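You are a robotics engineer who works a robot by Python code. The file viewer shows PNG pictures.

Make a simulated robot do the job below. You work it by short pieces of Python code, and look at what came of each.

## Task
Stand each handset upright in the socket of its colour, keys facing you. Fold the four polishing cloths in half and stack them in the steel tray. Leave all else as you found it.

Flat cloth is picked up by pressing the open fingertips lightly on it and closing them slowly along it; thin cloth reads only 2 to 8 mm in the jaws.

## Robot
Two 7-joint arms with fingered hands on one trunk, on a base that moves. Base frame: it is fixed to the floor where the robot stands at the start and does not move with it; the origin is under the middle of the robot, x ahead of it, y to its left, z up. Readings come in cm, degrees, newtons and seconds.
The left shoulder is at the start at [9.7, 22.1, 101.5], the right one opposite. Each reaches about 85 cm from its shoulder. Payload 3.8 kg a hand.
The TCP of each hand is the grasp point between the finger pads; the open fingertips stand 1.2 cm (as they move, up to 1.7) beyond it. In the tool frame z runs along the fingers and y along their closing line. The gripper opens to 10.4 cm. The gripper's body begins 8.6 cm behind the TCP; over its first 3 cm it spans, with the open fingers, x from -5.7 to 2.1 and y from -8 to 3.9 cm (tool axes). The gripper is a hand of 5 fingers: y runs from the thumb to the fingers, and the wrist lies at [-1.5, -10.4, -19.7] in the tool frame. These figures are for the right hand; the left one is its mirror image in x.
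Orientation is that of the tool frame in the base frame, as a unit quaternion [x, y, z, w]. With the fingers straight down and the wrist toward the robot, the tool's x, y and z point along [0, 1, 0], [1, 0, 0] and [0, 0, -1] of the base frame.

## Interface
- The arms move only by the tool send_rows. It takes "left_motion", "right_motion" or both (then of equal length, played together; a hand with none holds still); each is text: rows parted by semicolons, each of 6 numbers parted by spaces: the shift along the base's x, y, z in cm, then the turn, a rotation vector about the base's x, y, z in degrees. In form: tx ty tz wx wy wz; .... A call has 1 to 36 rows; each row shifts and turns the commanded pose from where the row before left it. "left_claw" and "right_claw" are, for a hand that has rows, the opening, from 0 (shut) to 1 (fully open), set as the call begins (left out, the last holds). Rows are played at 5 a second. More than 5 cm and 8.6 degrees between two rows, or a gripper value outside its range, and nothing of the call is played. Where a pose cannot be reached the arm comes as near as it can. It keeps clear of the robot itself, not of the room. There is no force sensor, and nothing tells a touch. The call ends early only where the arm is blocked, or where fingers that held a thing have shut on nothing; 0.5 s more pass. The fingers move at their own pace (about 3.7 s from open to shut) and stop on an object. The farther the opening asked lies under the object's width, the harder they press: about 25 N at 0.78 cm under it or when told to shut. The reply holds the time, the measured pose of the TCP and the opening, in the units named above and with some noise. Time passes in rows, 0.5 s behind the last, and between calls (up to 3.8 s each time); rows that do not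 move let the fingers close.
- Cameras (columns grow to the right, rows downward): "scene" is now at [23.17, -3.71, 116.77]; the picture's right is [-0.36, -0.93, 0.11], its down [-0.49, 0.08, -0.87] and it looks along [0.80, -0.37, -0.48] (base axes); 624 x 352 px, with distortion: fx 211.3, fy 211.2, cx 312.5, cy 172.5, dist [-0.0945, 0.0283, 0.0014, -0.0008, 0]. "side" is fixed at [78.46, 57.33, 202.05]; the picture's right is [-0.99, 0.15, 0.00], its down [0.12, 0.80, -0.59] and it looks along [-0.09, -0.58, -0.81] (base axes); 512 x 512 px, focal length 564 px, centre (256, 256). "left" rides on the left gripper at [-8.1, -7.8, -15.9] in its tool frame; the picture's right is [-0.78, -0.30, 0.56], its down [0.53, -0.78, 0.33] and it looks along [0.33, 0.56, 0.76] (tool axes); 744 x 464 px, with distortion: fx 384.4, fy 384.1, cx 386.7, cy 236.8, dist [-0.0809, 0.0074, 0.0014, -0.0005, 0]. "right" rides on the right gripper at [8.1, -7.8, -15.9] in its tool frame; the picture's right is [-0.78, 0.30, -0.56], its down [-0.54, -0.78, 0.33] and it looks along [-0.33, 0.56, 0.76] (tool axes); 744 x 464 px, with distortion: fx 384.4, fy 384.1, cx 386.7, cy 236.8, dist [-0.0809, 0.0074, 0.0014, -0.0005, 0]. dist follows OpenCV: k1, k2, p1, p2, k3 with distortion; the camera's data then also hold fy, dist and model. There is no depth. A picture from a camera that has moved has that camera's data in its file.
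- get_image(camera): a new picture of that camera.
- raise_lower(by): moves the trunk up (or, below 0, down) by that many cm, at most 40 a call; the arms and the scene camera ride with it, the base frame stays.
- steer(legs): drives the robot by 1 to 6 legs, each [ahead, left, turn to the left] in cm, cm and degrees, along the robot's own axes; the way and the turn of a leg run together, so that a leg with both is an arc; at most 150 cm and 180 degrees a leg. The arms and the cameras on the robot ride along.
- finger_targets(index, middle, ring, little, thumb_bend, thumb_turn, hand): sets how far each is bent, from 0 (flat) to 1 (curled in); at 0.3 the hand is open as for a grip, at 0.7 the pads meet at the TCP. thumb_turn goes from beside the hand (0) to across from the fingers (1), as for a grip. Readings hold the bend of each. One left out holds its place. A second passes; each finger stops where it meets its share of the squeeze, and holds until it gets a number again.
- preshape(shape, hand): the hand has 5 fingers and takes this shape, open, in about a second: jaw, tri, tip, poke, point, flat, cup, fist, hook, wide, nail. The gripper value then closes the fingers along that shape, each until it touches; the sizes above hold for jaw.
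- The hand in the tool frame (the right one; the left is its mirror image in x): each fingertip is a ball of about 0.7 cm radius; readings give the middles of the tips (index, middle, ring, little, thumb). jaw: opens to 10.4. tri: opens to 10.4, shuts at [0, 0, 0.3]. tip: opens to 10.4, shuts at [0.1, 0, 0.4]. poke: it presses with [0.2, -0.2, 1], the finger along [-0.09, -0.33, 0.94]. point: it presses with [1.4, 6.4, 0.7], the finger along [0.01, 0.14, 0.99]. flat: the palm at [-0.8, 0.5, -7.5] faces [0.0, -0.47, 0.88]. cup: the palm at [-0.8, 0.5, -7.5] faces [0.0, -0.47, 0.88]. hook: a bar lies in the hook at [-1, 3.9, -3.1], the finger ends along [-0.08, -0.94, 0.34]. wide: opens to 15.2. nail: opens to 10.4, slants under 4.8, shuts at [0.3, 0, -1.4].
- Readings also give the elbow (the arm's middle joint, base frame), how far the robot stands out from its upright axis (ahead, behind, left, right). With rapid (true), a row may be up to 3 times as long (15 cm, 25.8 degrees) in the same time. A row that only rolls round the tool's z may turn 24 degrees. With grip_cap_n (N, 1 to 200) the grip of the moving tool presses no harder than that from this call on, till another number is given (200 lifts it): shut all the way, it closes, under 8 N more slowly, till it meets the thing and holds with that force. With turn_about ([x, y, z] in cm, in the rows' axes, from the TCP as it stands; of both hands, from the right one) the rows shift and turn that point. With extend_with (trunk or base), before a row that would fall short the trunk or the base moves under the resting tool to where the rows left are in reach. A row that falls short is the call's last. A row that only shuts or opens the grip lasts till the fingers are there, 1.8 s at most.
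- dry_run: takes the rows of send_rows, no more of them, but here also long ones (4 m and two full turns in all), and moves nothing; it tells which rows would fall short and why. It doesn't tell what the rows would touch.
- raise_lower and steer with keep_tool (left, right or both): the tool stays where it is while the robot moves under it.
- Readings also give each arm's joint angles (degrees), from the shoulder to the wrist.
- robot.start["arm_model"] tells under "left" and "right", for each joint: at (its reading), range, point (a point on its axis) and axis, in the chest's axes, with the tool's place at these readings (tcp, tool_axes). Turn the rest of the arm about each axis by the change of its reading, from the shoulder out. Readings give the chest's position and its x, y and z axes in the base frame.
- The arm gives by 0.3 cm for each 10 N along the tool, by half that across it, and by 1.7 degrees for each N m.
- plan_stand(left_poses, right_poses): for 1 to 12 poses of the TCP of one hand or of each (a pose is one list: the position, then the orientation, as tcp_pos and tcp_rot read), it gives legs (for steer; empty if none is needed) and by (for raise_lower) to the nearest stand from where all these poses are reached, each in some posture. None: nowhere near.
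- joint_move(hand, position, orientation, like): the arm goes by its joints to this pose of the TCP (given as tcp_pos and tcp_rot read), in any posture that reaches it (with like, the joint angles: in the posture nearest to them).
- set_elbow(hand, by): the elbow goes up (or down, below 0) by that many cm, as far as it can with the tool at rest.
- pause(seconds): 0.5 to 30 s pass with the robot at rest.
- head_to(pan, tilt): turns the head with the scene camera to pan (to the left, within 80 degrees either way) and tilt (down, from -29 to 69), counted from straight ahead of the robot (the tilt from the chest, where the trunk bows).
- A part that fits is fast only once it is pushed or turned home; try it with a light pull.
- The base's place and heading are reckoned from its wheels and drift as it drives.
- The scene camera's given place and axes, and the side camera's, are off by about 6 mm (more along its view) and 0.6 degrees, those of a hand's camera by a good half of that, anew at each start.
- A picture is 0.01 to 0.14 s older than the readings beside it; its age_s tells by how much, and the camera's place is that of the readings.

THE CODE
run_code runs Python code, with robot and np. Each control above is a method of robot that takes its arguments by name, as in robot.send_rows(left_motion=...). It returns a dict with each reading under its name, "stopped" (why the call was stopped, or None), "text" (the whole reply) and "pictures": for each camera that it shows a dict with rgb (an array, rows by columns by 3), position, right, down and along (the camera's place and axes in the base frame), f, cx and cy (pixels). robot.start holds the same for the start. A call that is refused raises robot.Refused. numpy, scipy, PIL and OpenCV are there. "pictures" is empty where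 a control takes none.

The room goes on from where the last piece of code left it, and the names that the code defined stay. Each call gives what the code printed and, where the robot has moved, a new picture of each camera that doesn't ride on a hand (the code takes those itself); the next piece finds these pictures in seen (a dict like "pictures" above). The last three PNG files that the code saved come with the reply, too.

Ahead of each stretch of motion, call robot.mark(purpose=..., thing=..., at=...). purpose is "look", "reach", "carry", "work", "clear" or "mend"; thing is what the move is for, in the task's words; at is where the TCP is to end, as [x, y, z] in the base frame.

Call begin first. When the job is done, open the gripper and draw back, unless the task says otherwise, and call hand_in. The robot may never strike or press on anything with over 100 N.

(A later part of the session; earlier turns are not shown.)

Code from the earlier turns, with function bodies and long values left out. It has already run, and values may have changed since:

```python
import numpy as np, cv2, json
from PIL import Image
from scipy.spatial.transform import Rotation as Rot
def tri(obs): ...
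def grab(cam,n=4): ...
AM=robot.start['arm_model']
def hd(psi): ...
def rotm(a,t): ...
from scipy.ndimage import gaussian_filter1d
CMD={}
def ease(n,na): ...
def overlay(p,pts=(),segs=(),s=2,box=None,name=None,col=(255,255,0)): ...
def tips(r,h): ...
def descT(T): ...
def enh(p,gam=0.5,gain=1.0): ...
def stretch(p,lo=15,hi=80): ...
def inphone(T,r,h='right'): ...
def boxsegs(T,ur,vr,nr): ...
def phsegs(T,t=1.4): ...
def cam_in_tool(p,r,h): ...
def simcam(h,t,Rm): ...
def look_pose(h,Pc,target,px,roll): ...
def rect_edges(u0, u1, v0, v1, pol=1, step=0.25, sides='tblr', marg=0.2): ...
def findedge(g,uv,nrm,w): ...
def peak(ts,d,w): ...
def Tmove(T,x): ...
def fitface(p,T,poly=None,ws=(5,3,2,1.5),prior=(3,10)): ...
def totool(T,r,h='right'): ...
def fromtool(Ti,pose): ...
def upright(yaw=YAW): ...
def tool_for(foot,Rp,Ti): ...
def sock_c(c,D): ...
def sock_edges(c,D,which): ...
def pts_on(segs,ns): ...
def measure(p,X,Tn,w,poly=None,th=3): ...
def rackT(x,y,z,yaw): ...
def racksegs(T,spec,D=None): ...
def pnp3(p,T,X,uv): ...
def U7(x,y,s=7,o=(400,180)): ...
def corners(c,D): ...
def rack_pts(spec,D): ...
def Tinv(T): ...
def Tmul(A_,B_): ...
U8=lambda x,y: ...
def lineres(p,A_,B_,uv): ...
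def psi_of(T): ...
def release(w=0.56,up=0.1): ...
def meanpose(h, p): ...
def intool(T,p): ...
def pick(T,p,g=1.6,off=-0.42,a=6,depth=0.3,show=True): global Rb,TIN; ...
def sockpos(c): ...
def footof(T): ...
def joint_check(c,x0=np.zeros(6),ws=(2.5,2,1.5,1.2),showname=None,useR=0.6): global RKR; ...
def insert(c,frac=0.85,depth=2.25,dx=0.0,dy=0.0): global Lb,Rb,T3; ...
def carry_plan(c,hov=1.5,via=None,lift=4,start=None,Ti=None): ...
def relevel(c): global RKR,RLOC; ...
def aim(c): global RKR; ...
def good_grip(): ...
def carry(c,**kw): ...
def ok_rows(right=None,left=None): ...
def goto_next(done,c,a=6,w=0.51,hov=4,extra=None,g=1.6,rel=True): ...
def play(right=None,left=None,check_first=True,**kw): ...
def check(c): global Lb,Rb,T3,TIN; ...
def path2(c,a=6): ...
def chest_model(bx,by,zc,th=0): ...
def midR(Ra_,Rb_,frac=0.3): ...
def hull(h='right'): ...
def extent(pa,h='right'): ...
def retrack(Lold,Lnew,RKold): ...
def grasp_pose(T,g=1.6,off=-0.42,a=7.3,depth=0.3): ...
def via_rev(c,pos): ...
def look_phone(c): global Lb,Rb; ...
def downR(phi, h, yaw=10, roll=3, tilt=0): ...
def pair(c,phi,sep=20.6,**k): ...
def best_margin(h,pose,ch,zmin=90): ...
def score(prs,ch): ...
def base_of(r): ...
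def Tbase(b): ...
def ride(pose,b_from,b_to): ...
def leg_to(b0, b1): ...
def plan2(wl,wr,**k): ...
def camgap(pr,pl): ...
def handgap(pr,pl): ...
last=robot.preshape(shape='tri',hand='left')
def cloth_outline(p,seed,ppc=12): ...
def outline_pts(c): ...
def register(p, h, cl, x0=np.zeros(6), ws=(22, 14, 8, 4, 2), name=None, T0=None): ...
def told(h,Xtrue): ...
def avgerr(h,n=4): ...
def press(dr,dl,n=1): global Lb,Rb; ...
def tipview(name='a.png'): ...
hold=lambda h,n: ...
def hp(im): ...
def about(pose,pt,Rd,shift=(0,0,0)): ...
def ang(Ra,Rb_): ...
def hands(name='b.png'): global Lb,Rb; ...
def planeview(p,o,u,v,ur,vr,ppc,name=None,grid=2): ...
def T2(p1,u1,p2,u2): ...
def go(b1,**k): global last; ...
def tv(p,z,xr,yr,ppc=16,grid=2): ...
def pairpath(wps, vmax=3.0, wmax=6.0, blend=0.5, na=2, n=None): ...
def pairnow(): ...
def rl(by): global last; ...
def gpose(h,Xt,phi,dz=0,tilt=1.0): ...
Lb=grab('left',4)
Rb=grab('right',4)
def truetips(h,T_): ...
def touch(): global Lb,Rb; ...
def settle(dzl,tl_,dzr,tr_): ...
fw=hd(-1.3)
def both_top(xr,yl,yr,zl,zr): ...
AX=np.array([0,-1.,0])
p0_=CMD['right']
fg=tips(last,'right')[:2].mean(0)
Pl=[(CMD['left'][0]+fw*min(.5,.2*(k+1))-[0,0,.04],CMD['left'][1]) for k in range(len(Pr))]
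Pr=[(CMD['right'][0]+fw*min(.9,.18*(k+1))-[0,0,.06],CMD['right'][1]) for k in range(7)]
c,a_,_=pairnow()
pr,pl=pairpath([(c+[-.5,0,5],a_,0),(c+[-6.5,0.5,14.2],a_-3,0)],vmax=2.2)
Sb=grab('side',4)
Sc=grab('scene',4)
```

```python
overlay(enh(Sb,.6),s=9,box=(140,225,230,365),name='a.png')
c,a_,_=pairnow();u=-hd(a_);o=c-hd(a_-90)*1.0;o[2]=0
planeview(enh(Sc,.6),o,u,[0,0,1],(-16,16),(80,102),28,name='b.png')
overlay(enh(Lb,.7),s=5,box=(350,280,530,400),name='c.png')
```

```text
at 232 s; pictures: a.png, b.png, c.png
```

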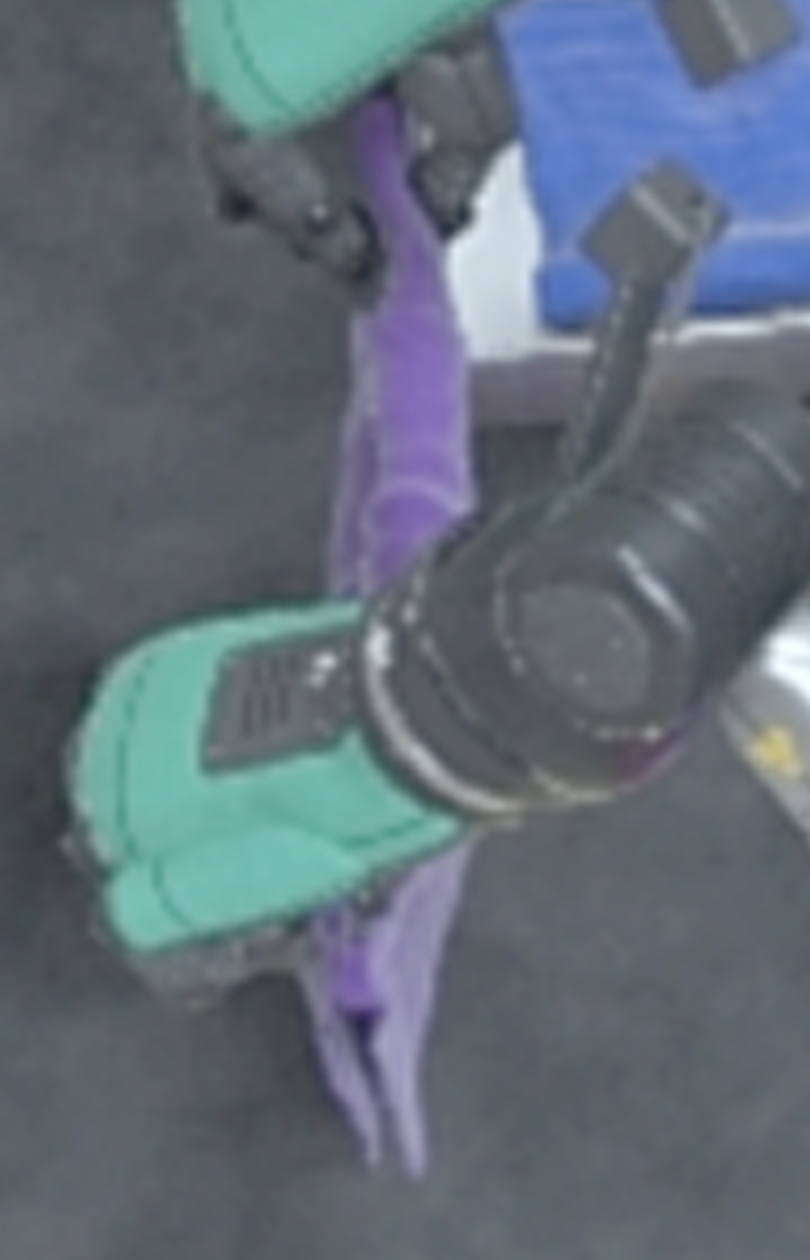

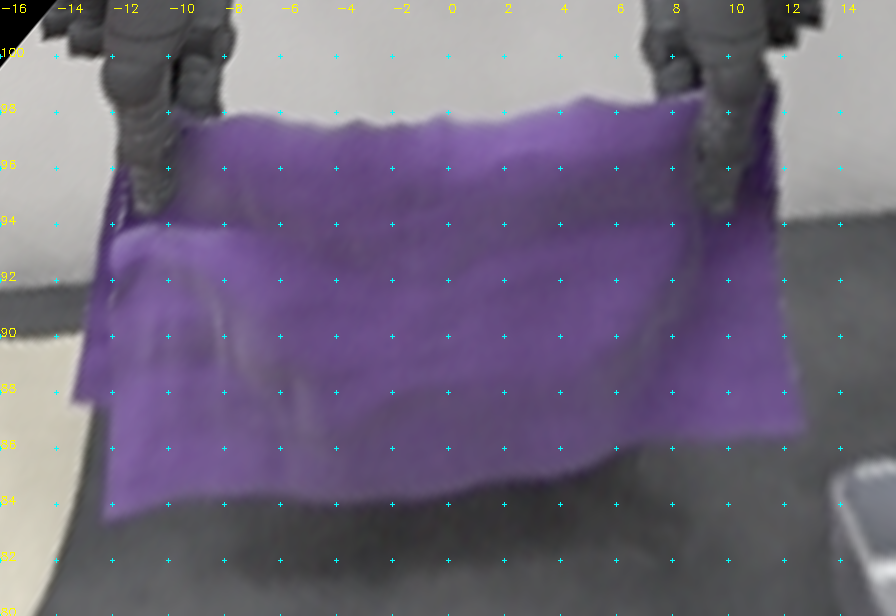

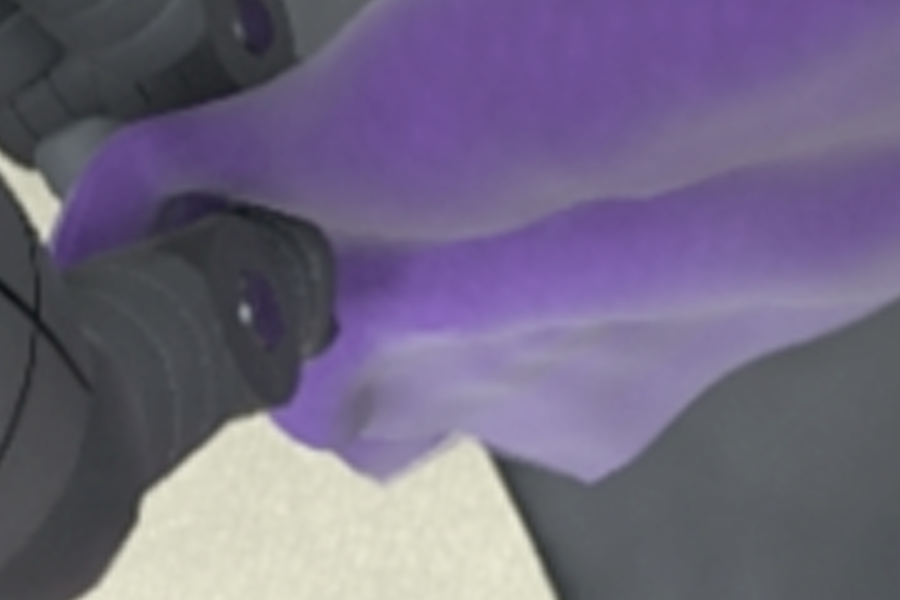

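```python
A=np.array
print('near-left',tri([(Sc,A([107,162.75])),(Sb,A([140+416/9,225+1182/9])),(Lb,A([350+590/5,280+484/5]))]))
print('far-left',tri([(Sc,A([87.75,152.75])),(Sb,A([140+373/9,225+1170/9])),(Lb,A([350+383/5,280+486/5]))]))
overlay(enh(Rb,.7),s=5,box=(270,290,430,420),name='c.png')
print('near-right',tri([(Sc,A([20+738/4,30+335/4])),(Rb,A([328,400.]))]))
print(tips(last,'left')[[0,1,4]].round(1),tips(last,'right')[[0,1,4]].round(1))
print(tri([(Sc,A([20+225/4,30+372/4])),(Lb,A([407,340.]))]))
```

```text
near-left (array([85.92, -2.64, 83.98]), [array([1.8, 0.4]), array([-1.6, -1.1]), array([-3.4,  6.2])])
far-left (array([86.67, -1.37, 87.65]), [array([1.8, 1.3]), array([-1.5, -1.5]), array([-4.7,  4.5])])
near-right (array([ 81.48, -26.54,  87.83]), [array([ 0.6, -0.5]), array([-2.8, -1.3])])
[[87.3 -5.8 95.1]
 [87.7 -4.1 95.1]
 [86.5 -4.7 95.2]] [[ 84.2 -23.3  95.8]
 [ 84.2 -25.   95.8]
 [ 83.1 -24.   95.8]]
(array([86.06, -4.38, 95.07]), [array([ 2.9, -0.1]), array([-7.1,  3.4])])
at 232 s; pictures: c.png
```

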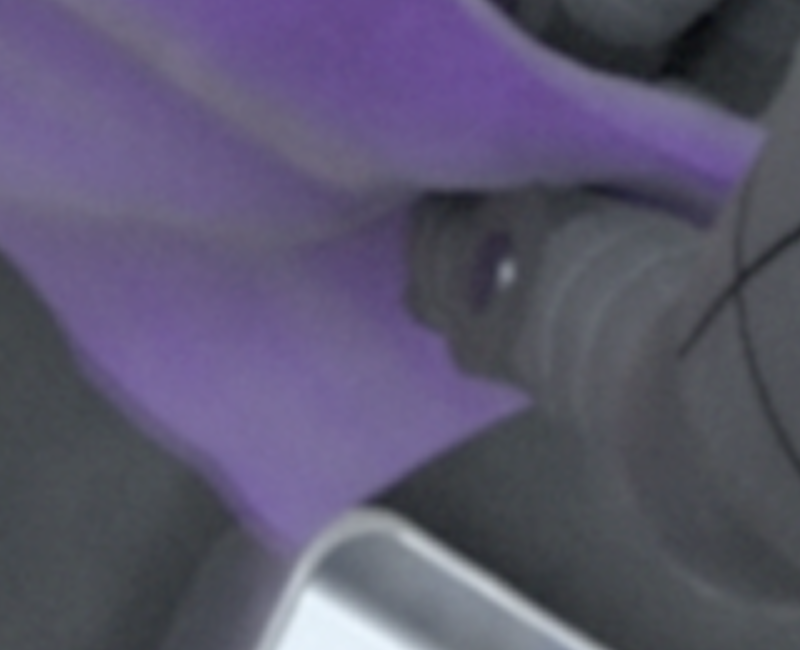

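```python
def rigid(c,a_,t_=0,dzl=0,dzr=0,ref=None):
    L0,R0=ref or (CMD['left'],CMD['right']);c0=(L0[0]+R0[0])/2;d=L0[0]-R0[0];a0=np.degrees(np.arctan2(d[1],d[0]))
    F0=Rot.from_euler('z',a0,degrees=True).as_matrix();F=Rot.from_euler('ZX',[a_,-t_],degrees=True).as_matrix()
    mk=lambda X,dz:(np.array(c,float)+F@F0.T@(X[0]-c0)+[0,0,dz],F@F0.T@X[1])
    return mk(R0,dzr),mk(L0,dzl)
REF=(CMD['left'],CMD['right'])
b0=base_of(last)
for b1 in [(23,-4,-43),(23,-1,-47),(23,2,-52)]:
    W=[rigid([68.4,-39.5,96.5],-1.3,4,1.5,-1),rigid([68.4,-44.6,92],-1.3,8,1.5,-1.5),rigid([68.4,-41.6,88.5],-1.3,10),rigid([68.4,-37.6,84.3],-1.3,16),rigid([68.4,-35.6,85.3],-1.3,11),rigid([68.4,-34.6,92.3],-1.3,5)]
    print(b1,[score([{'right':w[0],'left':w[1]}],chest_model(b1[0],b1[1],113.7,b1[2])) for w in W])
    ok_rows([ride(w[0],b1,b0) for w in W],[ride(w[1],b1,b0) for w in W]);print(ride(W[0][0],b1,b0)[0],ride(W[0][1],b1,b0)[0])
print(AM['right']['range'])
```

```text
(23, -4, -43) [[57, 24], [52, 27], [60, 24], [63, 17], [60, 20], [58, 23]]
[ 72.52 -10.44  95.82] [88.19  0.6  97.68]
(23, -1, -47) [[57, 27], [47, 28], [61, 27], [64, 21], [61, 23], [59, 24]]
[74.83 -9.23 95.82] [89.7   2.88 97.68]
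(23, 2, -52) [[57, 31], [44, 29], [62, 28], [64, 20], [61, 20], [59, 25]]
[77.28 -6.77 95.82] [91.03  6.59 97.68]
[[-66.0, 170.0], [-23.0, 147.0], [-147.0, 147.0], [2.0, 144.0], [-164.0, 164.0], [-115.0, 115.0], [-172.0, 172.0]]
at 232 s; pictures: scene, side
```

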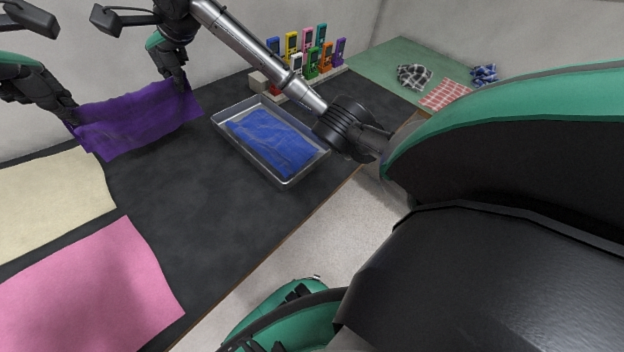

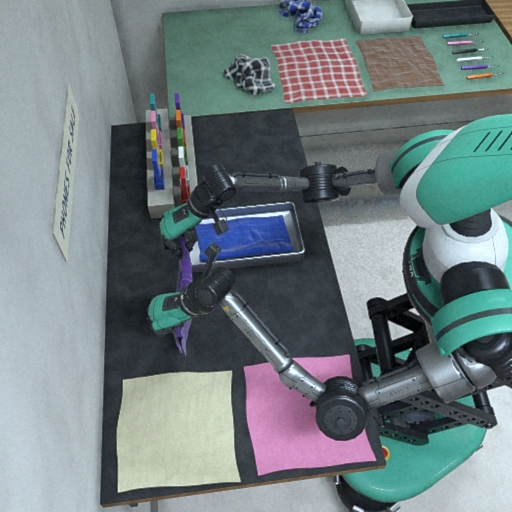

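```python
b1=(23,-4,-43)
def pairplan(W,vmax=3.0,wmax=6.0,blend=.5,na=2,n=None,ref=None,c0=None):
    # W: rows of (x,y,z,heading,tilt,dzl,dzr) of the pair; smooth path through them, starting at c0
    W=np.array([c0]+list(W),float);pts=[W[0]]
    for w0,w1 in zip(W[:-1],W[1:]):
        a0_,a1_=rigid(w0[:3],*w0[3:],ref=ref),rigid(w1[:3],*w1[3:],ref=ref)
        cst=max(max(np.linalg.norm(a1_[k][0]-a0_[k][0])/vmax,ang(a0_[k][1],a1_[k][1])/wmax) for k in(0,1));m=max(1,int(np.ceil(cst*20)))
        pts+=[w0+(w1-w0)*(i+1)/m for i in range(m)]
    X=np.array(pts)
    if blend and len(W)>2:
        k=min(int(blend*60),len(X)-1);E=np.r_[2*X[0]-X[k:0:-1],X,2*X[-1]-X[-2:-k-2:-1]]
        X=gaussian_filter1d(E,blend*20,axis=0,mode='nearest',truncate=min(3,k/(blend*20)))[k:len(E)-k]
    cst=(len(X)-1)/20
    if n is None:
        n=1
        while ease(n,na)[1]/min(1,((n+1)//2)/(na+1))<cst-0.06 or (n<2*na+1 and n<cst*1.5): n+=1
    idx=ease(n,na)[0]*(len(X)-1);Y=np.array([[np.interp(i,np.arange(len(X)),X[:,j]) for j in range(7)] for i in idx]);Y[-1]=W[-1]
    o=[rigid(y[:3],*y[3:],ref=ref) for y in Y]
    return [q[0] for q in o],[q[1] for q in o]
c,a_,_=pairnow()
cw=ride((np.array([68.4,-42.5,96.3]),np.eye(3)),b1,b0)[0];print(cw)
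pr,pl=pairplan([(*cw,-1.3-b1[2]+b0[2],5,1.8,-1.2)],c0=(*c,a_,0,0,0),ref=REF)
print(len(pr),camgap(pr,pl))
robot.mark(purpose='carry',thing='purple polishing cloth',at=[58.8,-42.3,95.4])
r=play(pr,pl)
r=go(b1)
hands();print(pairnow(),r['left_elbow'],r['right_elbow'])
Lb=grab('left',3);Rb=grab('right',3)
i1=tv(Lb,84.2,(48,88),(-50,-22),18);i2=tv(Rb,85.0,(48,88),(-50,-22),18)
Image.fromarray(np.hstack([i1,i2])).save('a.png')
```

```text
[82.14 -7.33 96.3 ]
10 6.449747290270169
t=234.0 right 10 rows; at [74.31, -12.86, 95.31] err [ 0.01 -0.01 -0.11] [ 0.2 -0.1  0.1] open 0.0 q [  89.   20.  -79.  104.   39. -115.  103.]
t=234.0 left 10 rows; at [89.98, -1.86, 97.57] err [-0.   -0.05 -0.21] [-0.  -0.1  0. ] open 0.0 q [ 72.  18. -30.  68.  61. -81. -26.]
t 236.3 base [ 23.24  -4.21 -42.2 ] stopped None L [78.76, -41.76, 97.57] R [59.55, -41.64, 95.28] open 0.0 0.0
(array([ 69.16, -41.7 ,  96.42]), np.float64(-0.4), np.float64(19.21)) [66.59, -3.38, 102.31] [28.4, -48.49, 108.7]
at 237 s; pictures: scene, side, b.png, a.png
```

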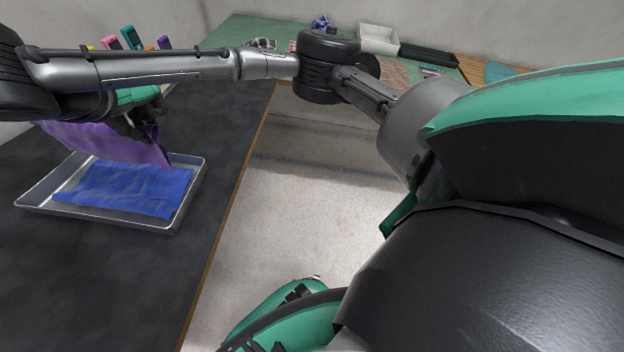

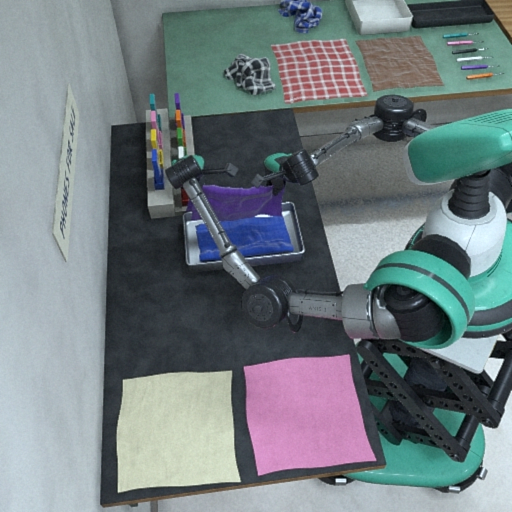

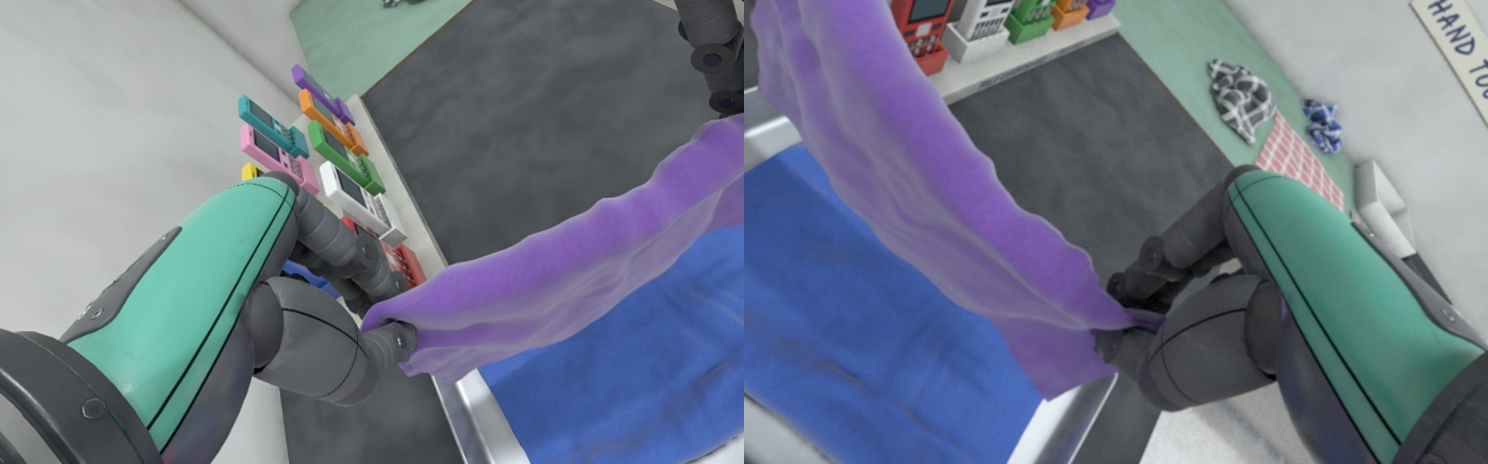

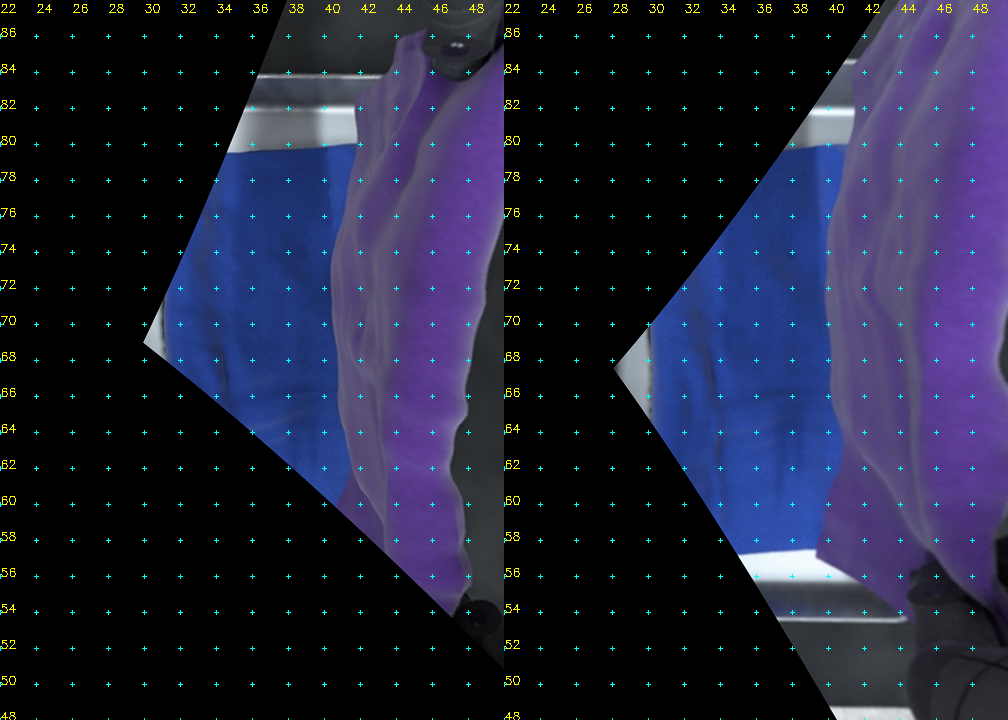

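```python
i1=tv(enh(Lb,.8),81.5,(50,88),(-48,-25),22);i2=tv(enh(Rb,.8),82.3,(50,88),(-48,-25),22)
Image.fromarray(np.hstack([i1,i2])).save('a.png')
Sb=grab('side',4);Sc=grab('scene',4)
overlay(enh(Sc,.6),s=5,box=(0,100,220,240),name='b.png');overlay(enh(Sb,.7),s=7,box=(170,160,320,280),name='c.png')
```

```text
at 237 s; pictures: a.png, b.png, c.png
```

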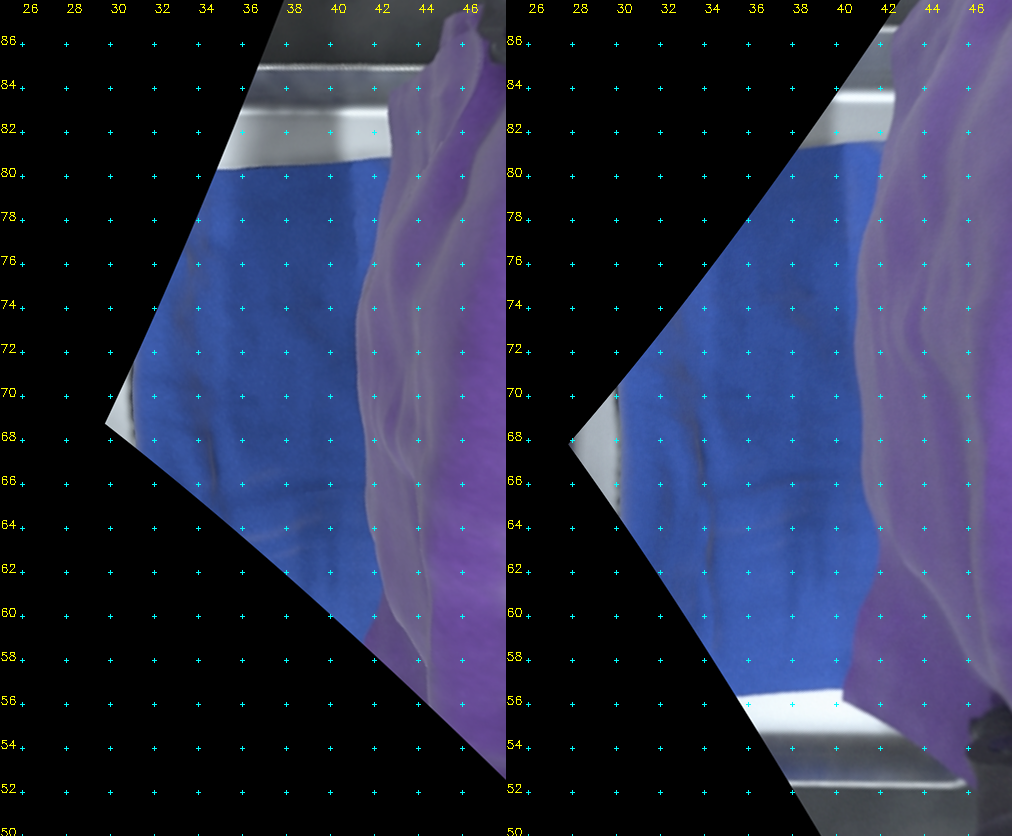

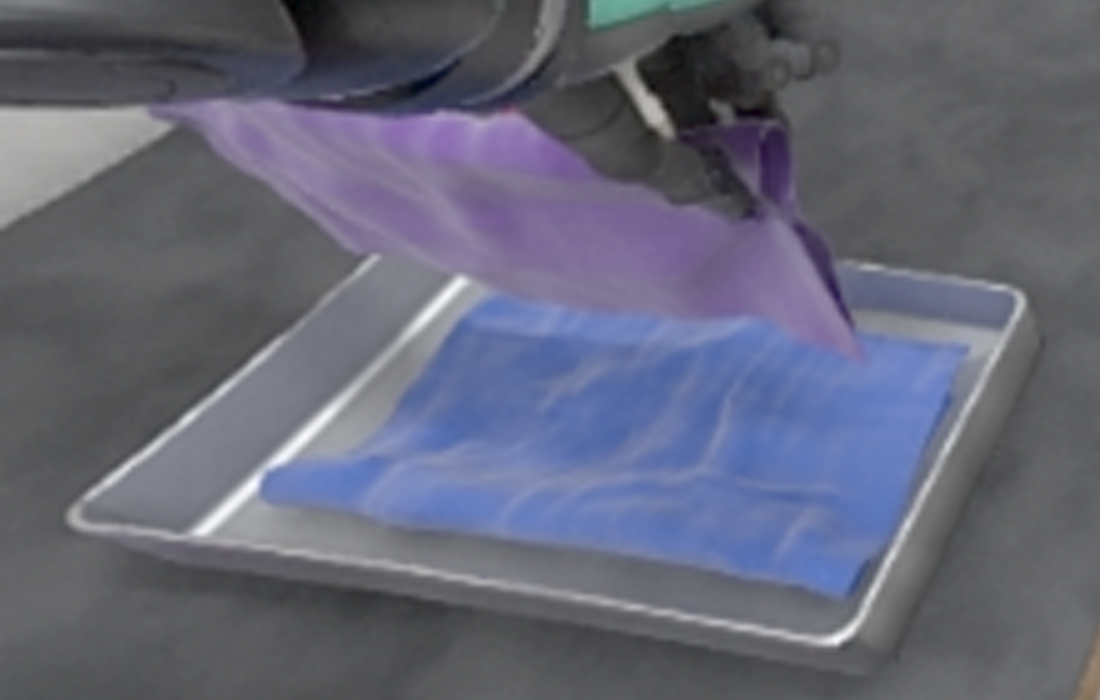

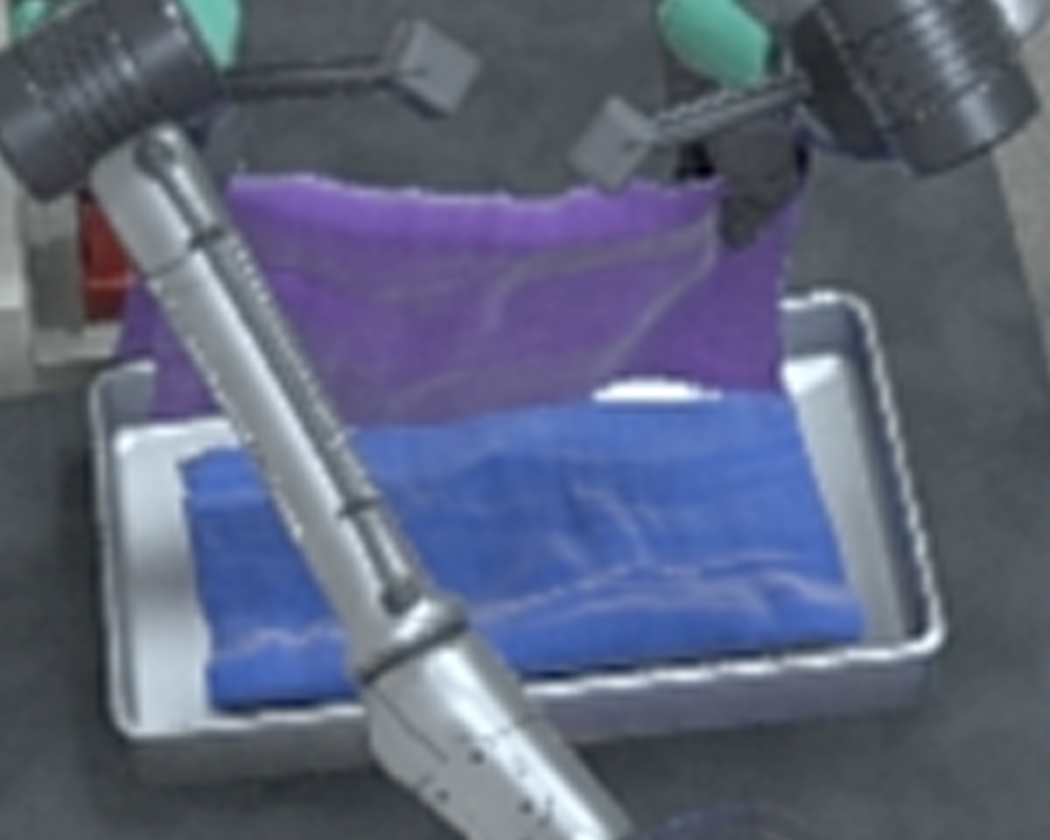

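```python
REF=(CMD['left'],CMD['right']);c,a_,_=pairnow()
dz0=(CMD['left'][0][2]-CMD['right'][0][2])/2   # left above the centre by this much at present
def W_(yl,yr,zl,zr,t_,xc=68.2):
    hdg=np.degrees(np.arctan2(yl-yr,19.2));zc=(zl+zr)/2
    return (xc,(yl+yr)/2,zc,hdg,t_,zl-zc-dz0,zr-zc+dz0)
pr,pl=pairplan([W_(-44.0,-44.5,95.2,94.3,3),W_(-44.2,-44.8,92.6,92.5,4),W_(-43.2,-44.4,91.2,91.6,5),W_(-43.9,-44.7,89.3,90.4,5)],c0=(*c,a_,0,0,0),ref=REF,vmax=1.3,wmax=4,blend=.35)
print(np.array([np.r_[a0_[0],b0_[0]] for a0_,b0_ in zip(pl,pr)]).round(1),camgap(pr,pl))
robot.mark(purpose='carry',thing='purple polishing cloth',at=[float(v) for v in pr[-1][0]])
r=play(pr,pl)
hands();Sb=grab('side',4);Sc=grab('scene',4)
overlay(enh(Sc,.6),s=5,box=(0,100,220,240),name='a.png');overlay(enh(Sb,.7),s=7,box=(170,160,320,280),name='c.png')
```

```text
[[ 78.6 -42.   97.3  59.4 -42.   95.2]
 [ 78.4 -42.6  96.7  59.2 -42.7  94.9]
 [ 78.1 -43.4  95.8  58.9 -43.8  94.6]
 [ 77.8 -43.9  94.9  58.6 -44.6  94.1]
 [ 77.8 -44.   93.7  58.6 -44.7  93.2]
 [ 77.8 -44.   92.5  58.6 -44.8  92.5]
 [ 77.8 -43.4  91.5  58.6 -44.6  91.8]
 [ 77.8 -43.4  90.4  58.6 -44.6  91.1]
 [ 77.8 -43.7  89.7  58.6 -44.7  90.6]
 [ 77.8 -43.8  89.3  58.6 -44.8  90.4]] 6.476323103183658
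t=239.1 right 10 rows; at [58.56, -44.79, 90.34] err [-0.05  0.01 -0.06] [ 0.1 -0.1 -0.1] open 0.0 q [  92.   26.  -91.  107.   37. -106.  106.]
t=239.1 left 10 rows; at [77.77, -43.84, 89.3] err [-0.02 -0.04  0.  ] [-0.   0.2  0.3] open 0.0 q [ 61.  17. -30.  70.  58. -67. -27.]
at 239 s; pictures: scene, side, b.png, a.png, c.png
```

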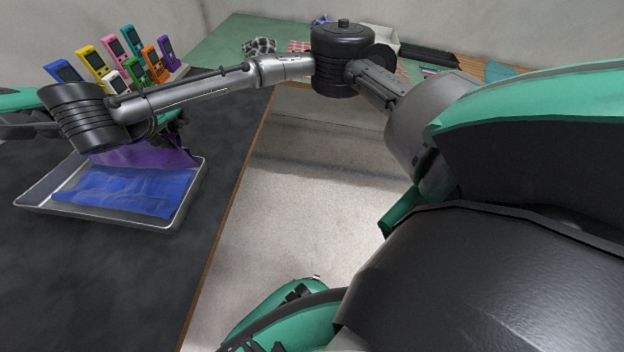

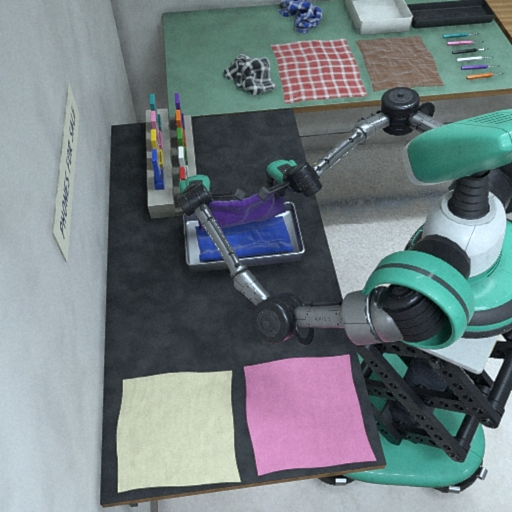

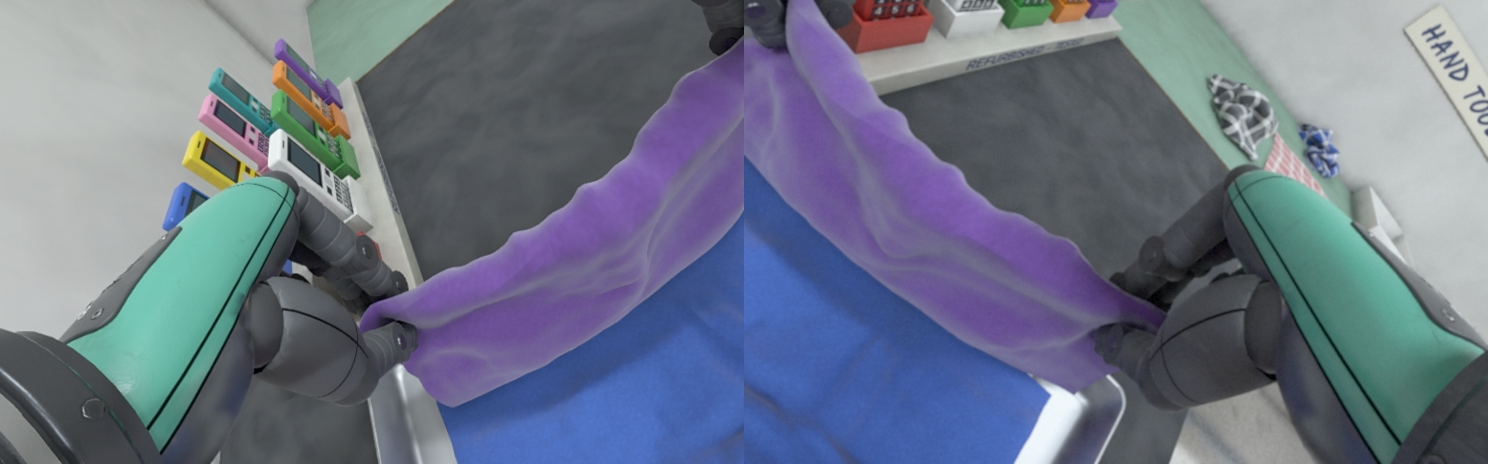

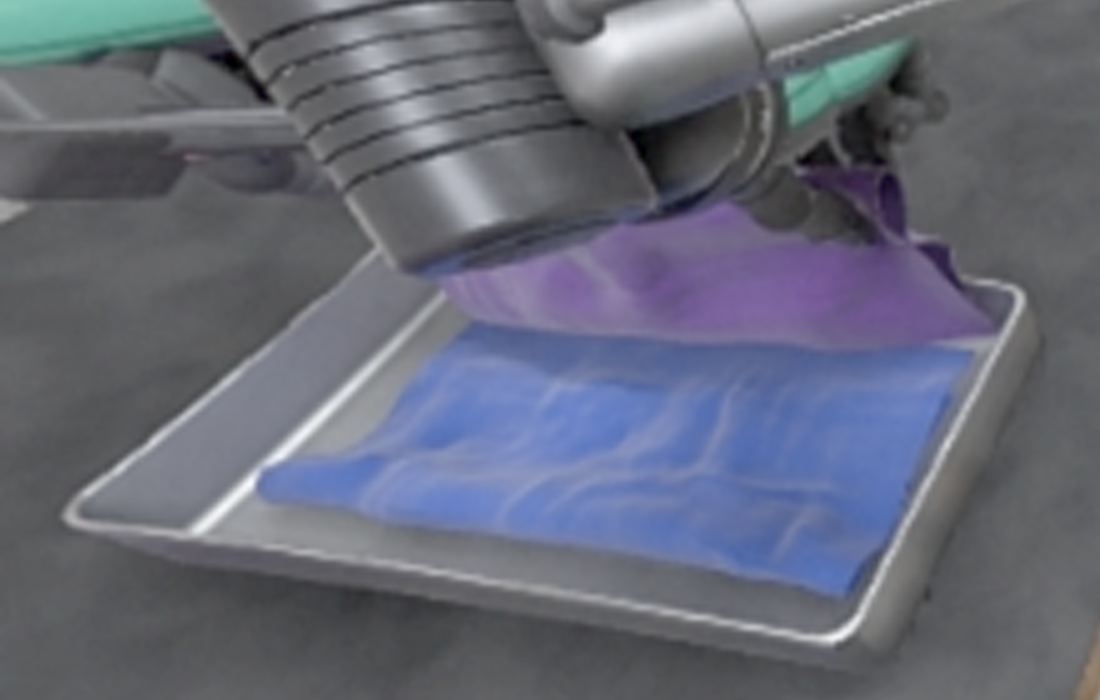

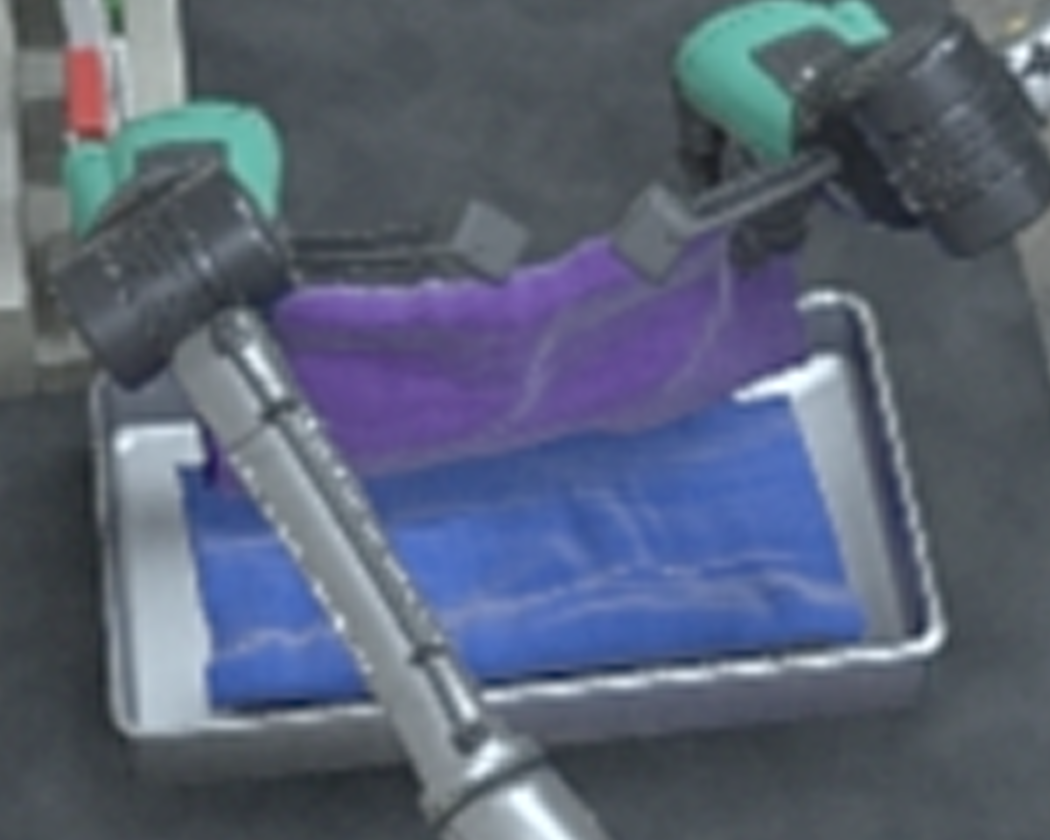

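```python
c0_=W_(-43.9,-44.7,89.3,90.4,5)
pr,pl=pairplan([W_(-42.9,-43.8,88.0,88.8,6),W_(-40.5,-41.0,86.0,86.8,8),W_(-37.4,-37.5,84.1,84.8,11)],c0=c0_,ref=REF,vmax=1.2,wmax=4,blend=.4)
robot.mark(purpose='carry',thing='purple polishing cloth',at=[float(v) for v in pr[-1][0]])
r=play(pr,pl)
hands();Sb=grab('side',4);Sc=grab('scene',4)
overlay(enh(Sc,.6),s=5,box=(0,100,220,240),name='a.png');overlay(enh(Sb,.7),s=7,box=(170,160,320,280),name='c.png')
```

```text
t=241.5 right 10 rows; at [58.54, -37.73, 84.81] err [-0.06 -0.01 -0.01] [ 0.1 -0.2  0.1] open 0.0 q [  86.   13.  -98.  103.   29. -114.  117.]
t=241.5 left 10 rows; at [77.79, -37.2, 84.14] err [-0.01 -0.02  0.06] [-0.1 -0.2  0.3] open 0.0 q [ 44.  26. -24.  83.  66. -61. -36.]
at 242 s; pictures: scene, side, b.png, a.png, c.png
```

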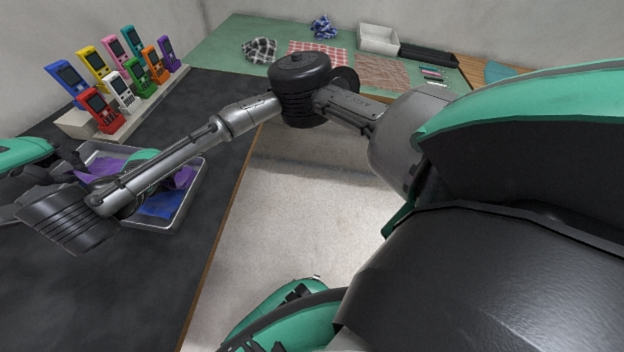

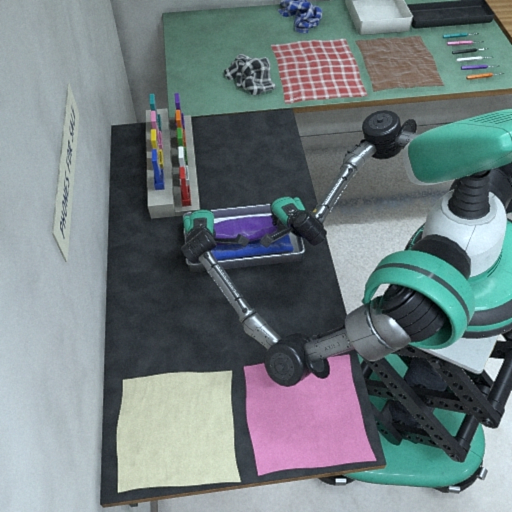

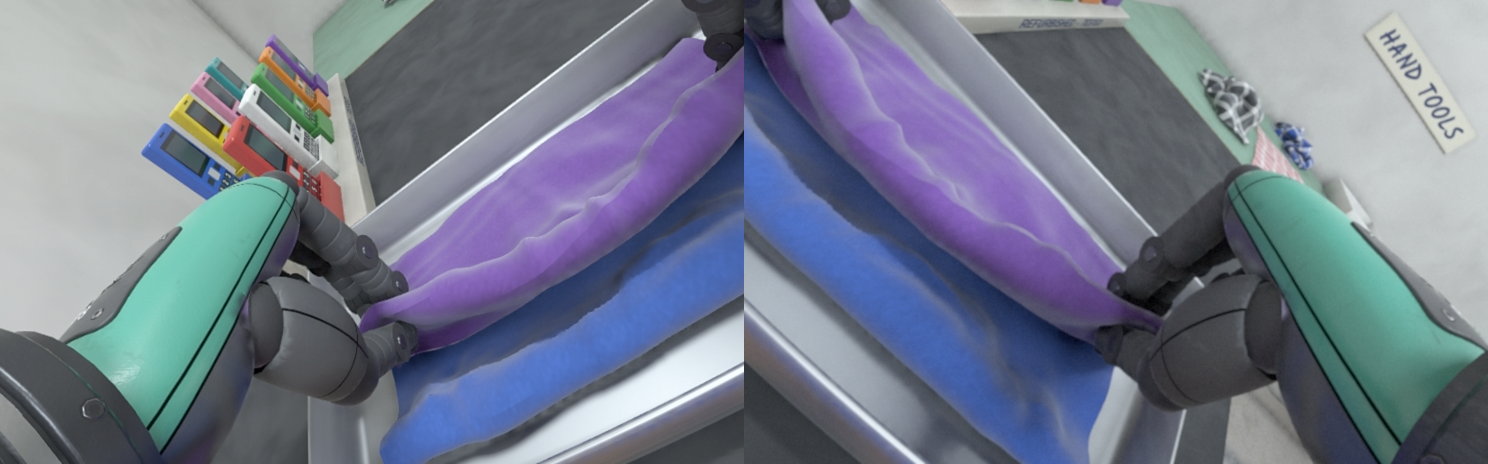

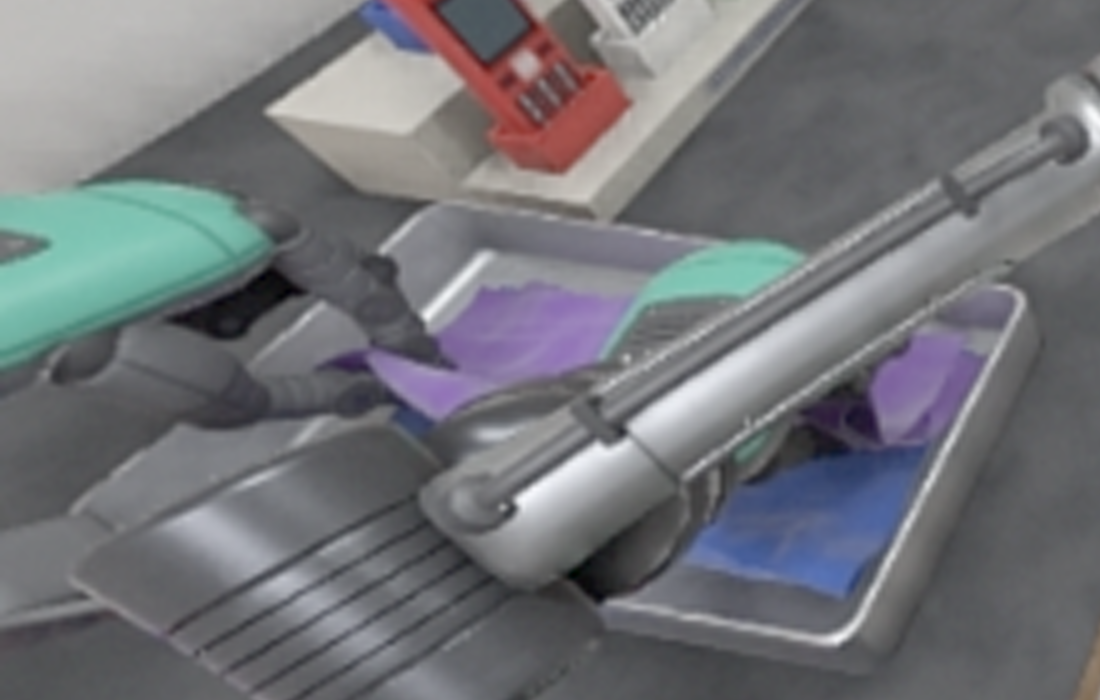

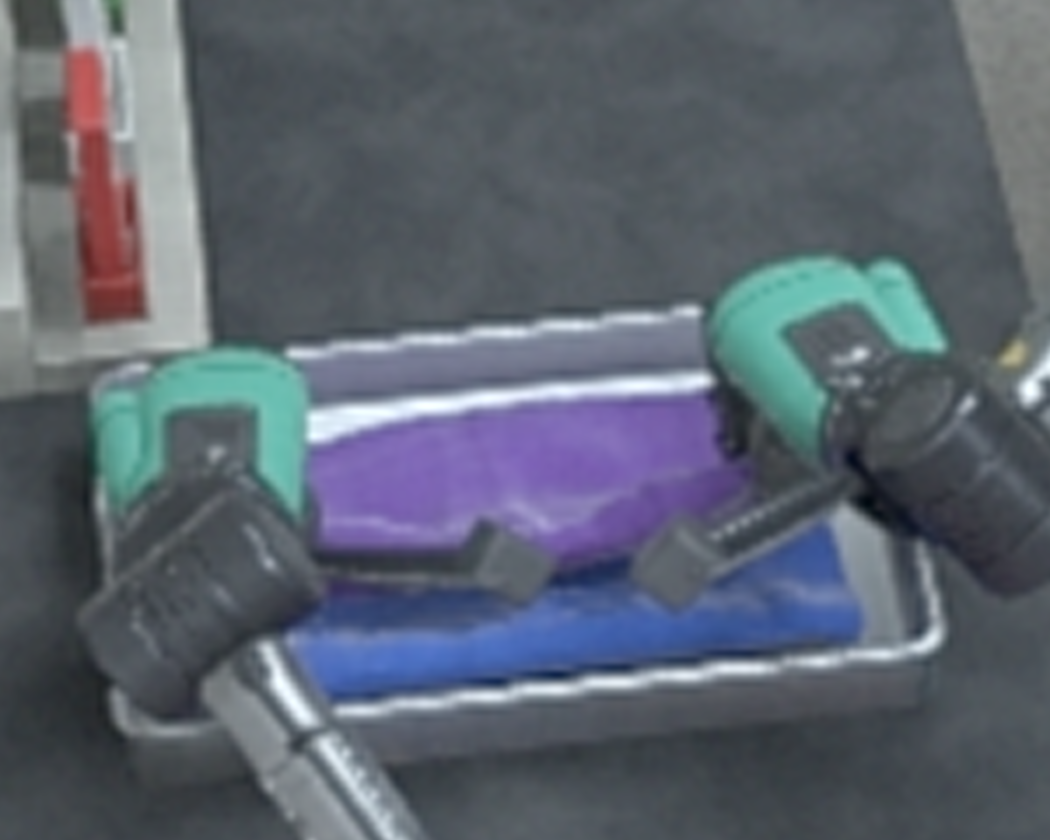

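```python
Sc=grab('scene',10);Lb=grab('left',4);Rb=grab('right',4)
Image.fromarray(np.hstack([overlay(enh(Sc,.6),s=12,box=(70,140,130,195)),overlay(enh(Sc,.6),s=12,box=(150,150,210,205))])).save('a.png')
i1=tv(enh(Lb,.7),81.7,(50,88),(-48,-25),22);i2=tv(enh(Rb,.7),82.5,(50,88),(-48,-25),22);i3=tv(enh(Sc,.6),82,(50,88),(-48,-25),22)
Image.fromarray(np.hstack([i1,i2,i3])).save('b.png')
```

```text
at 242 s; pictures: a.png, b.png
```

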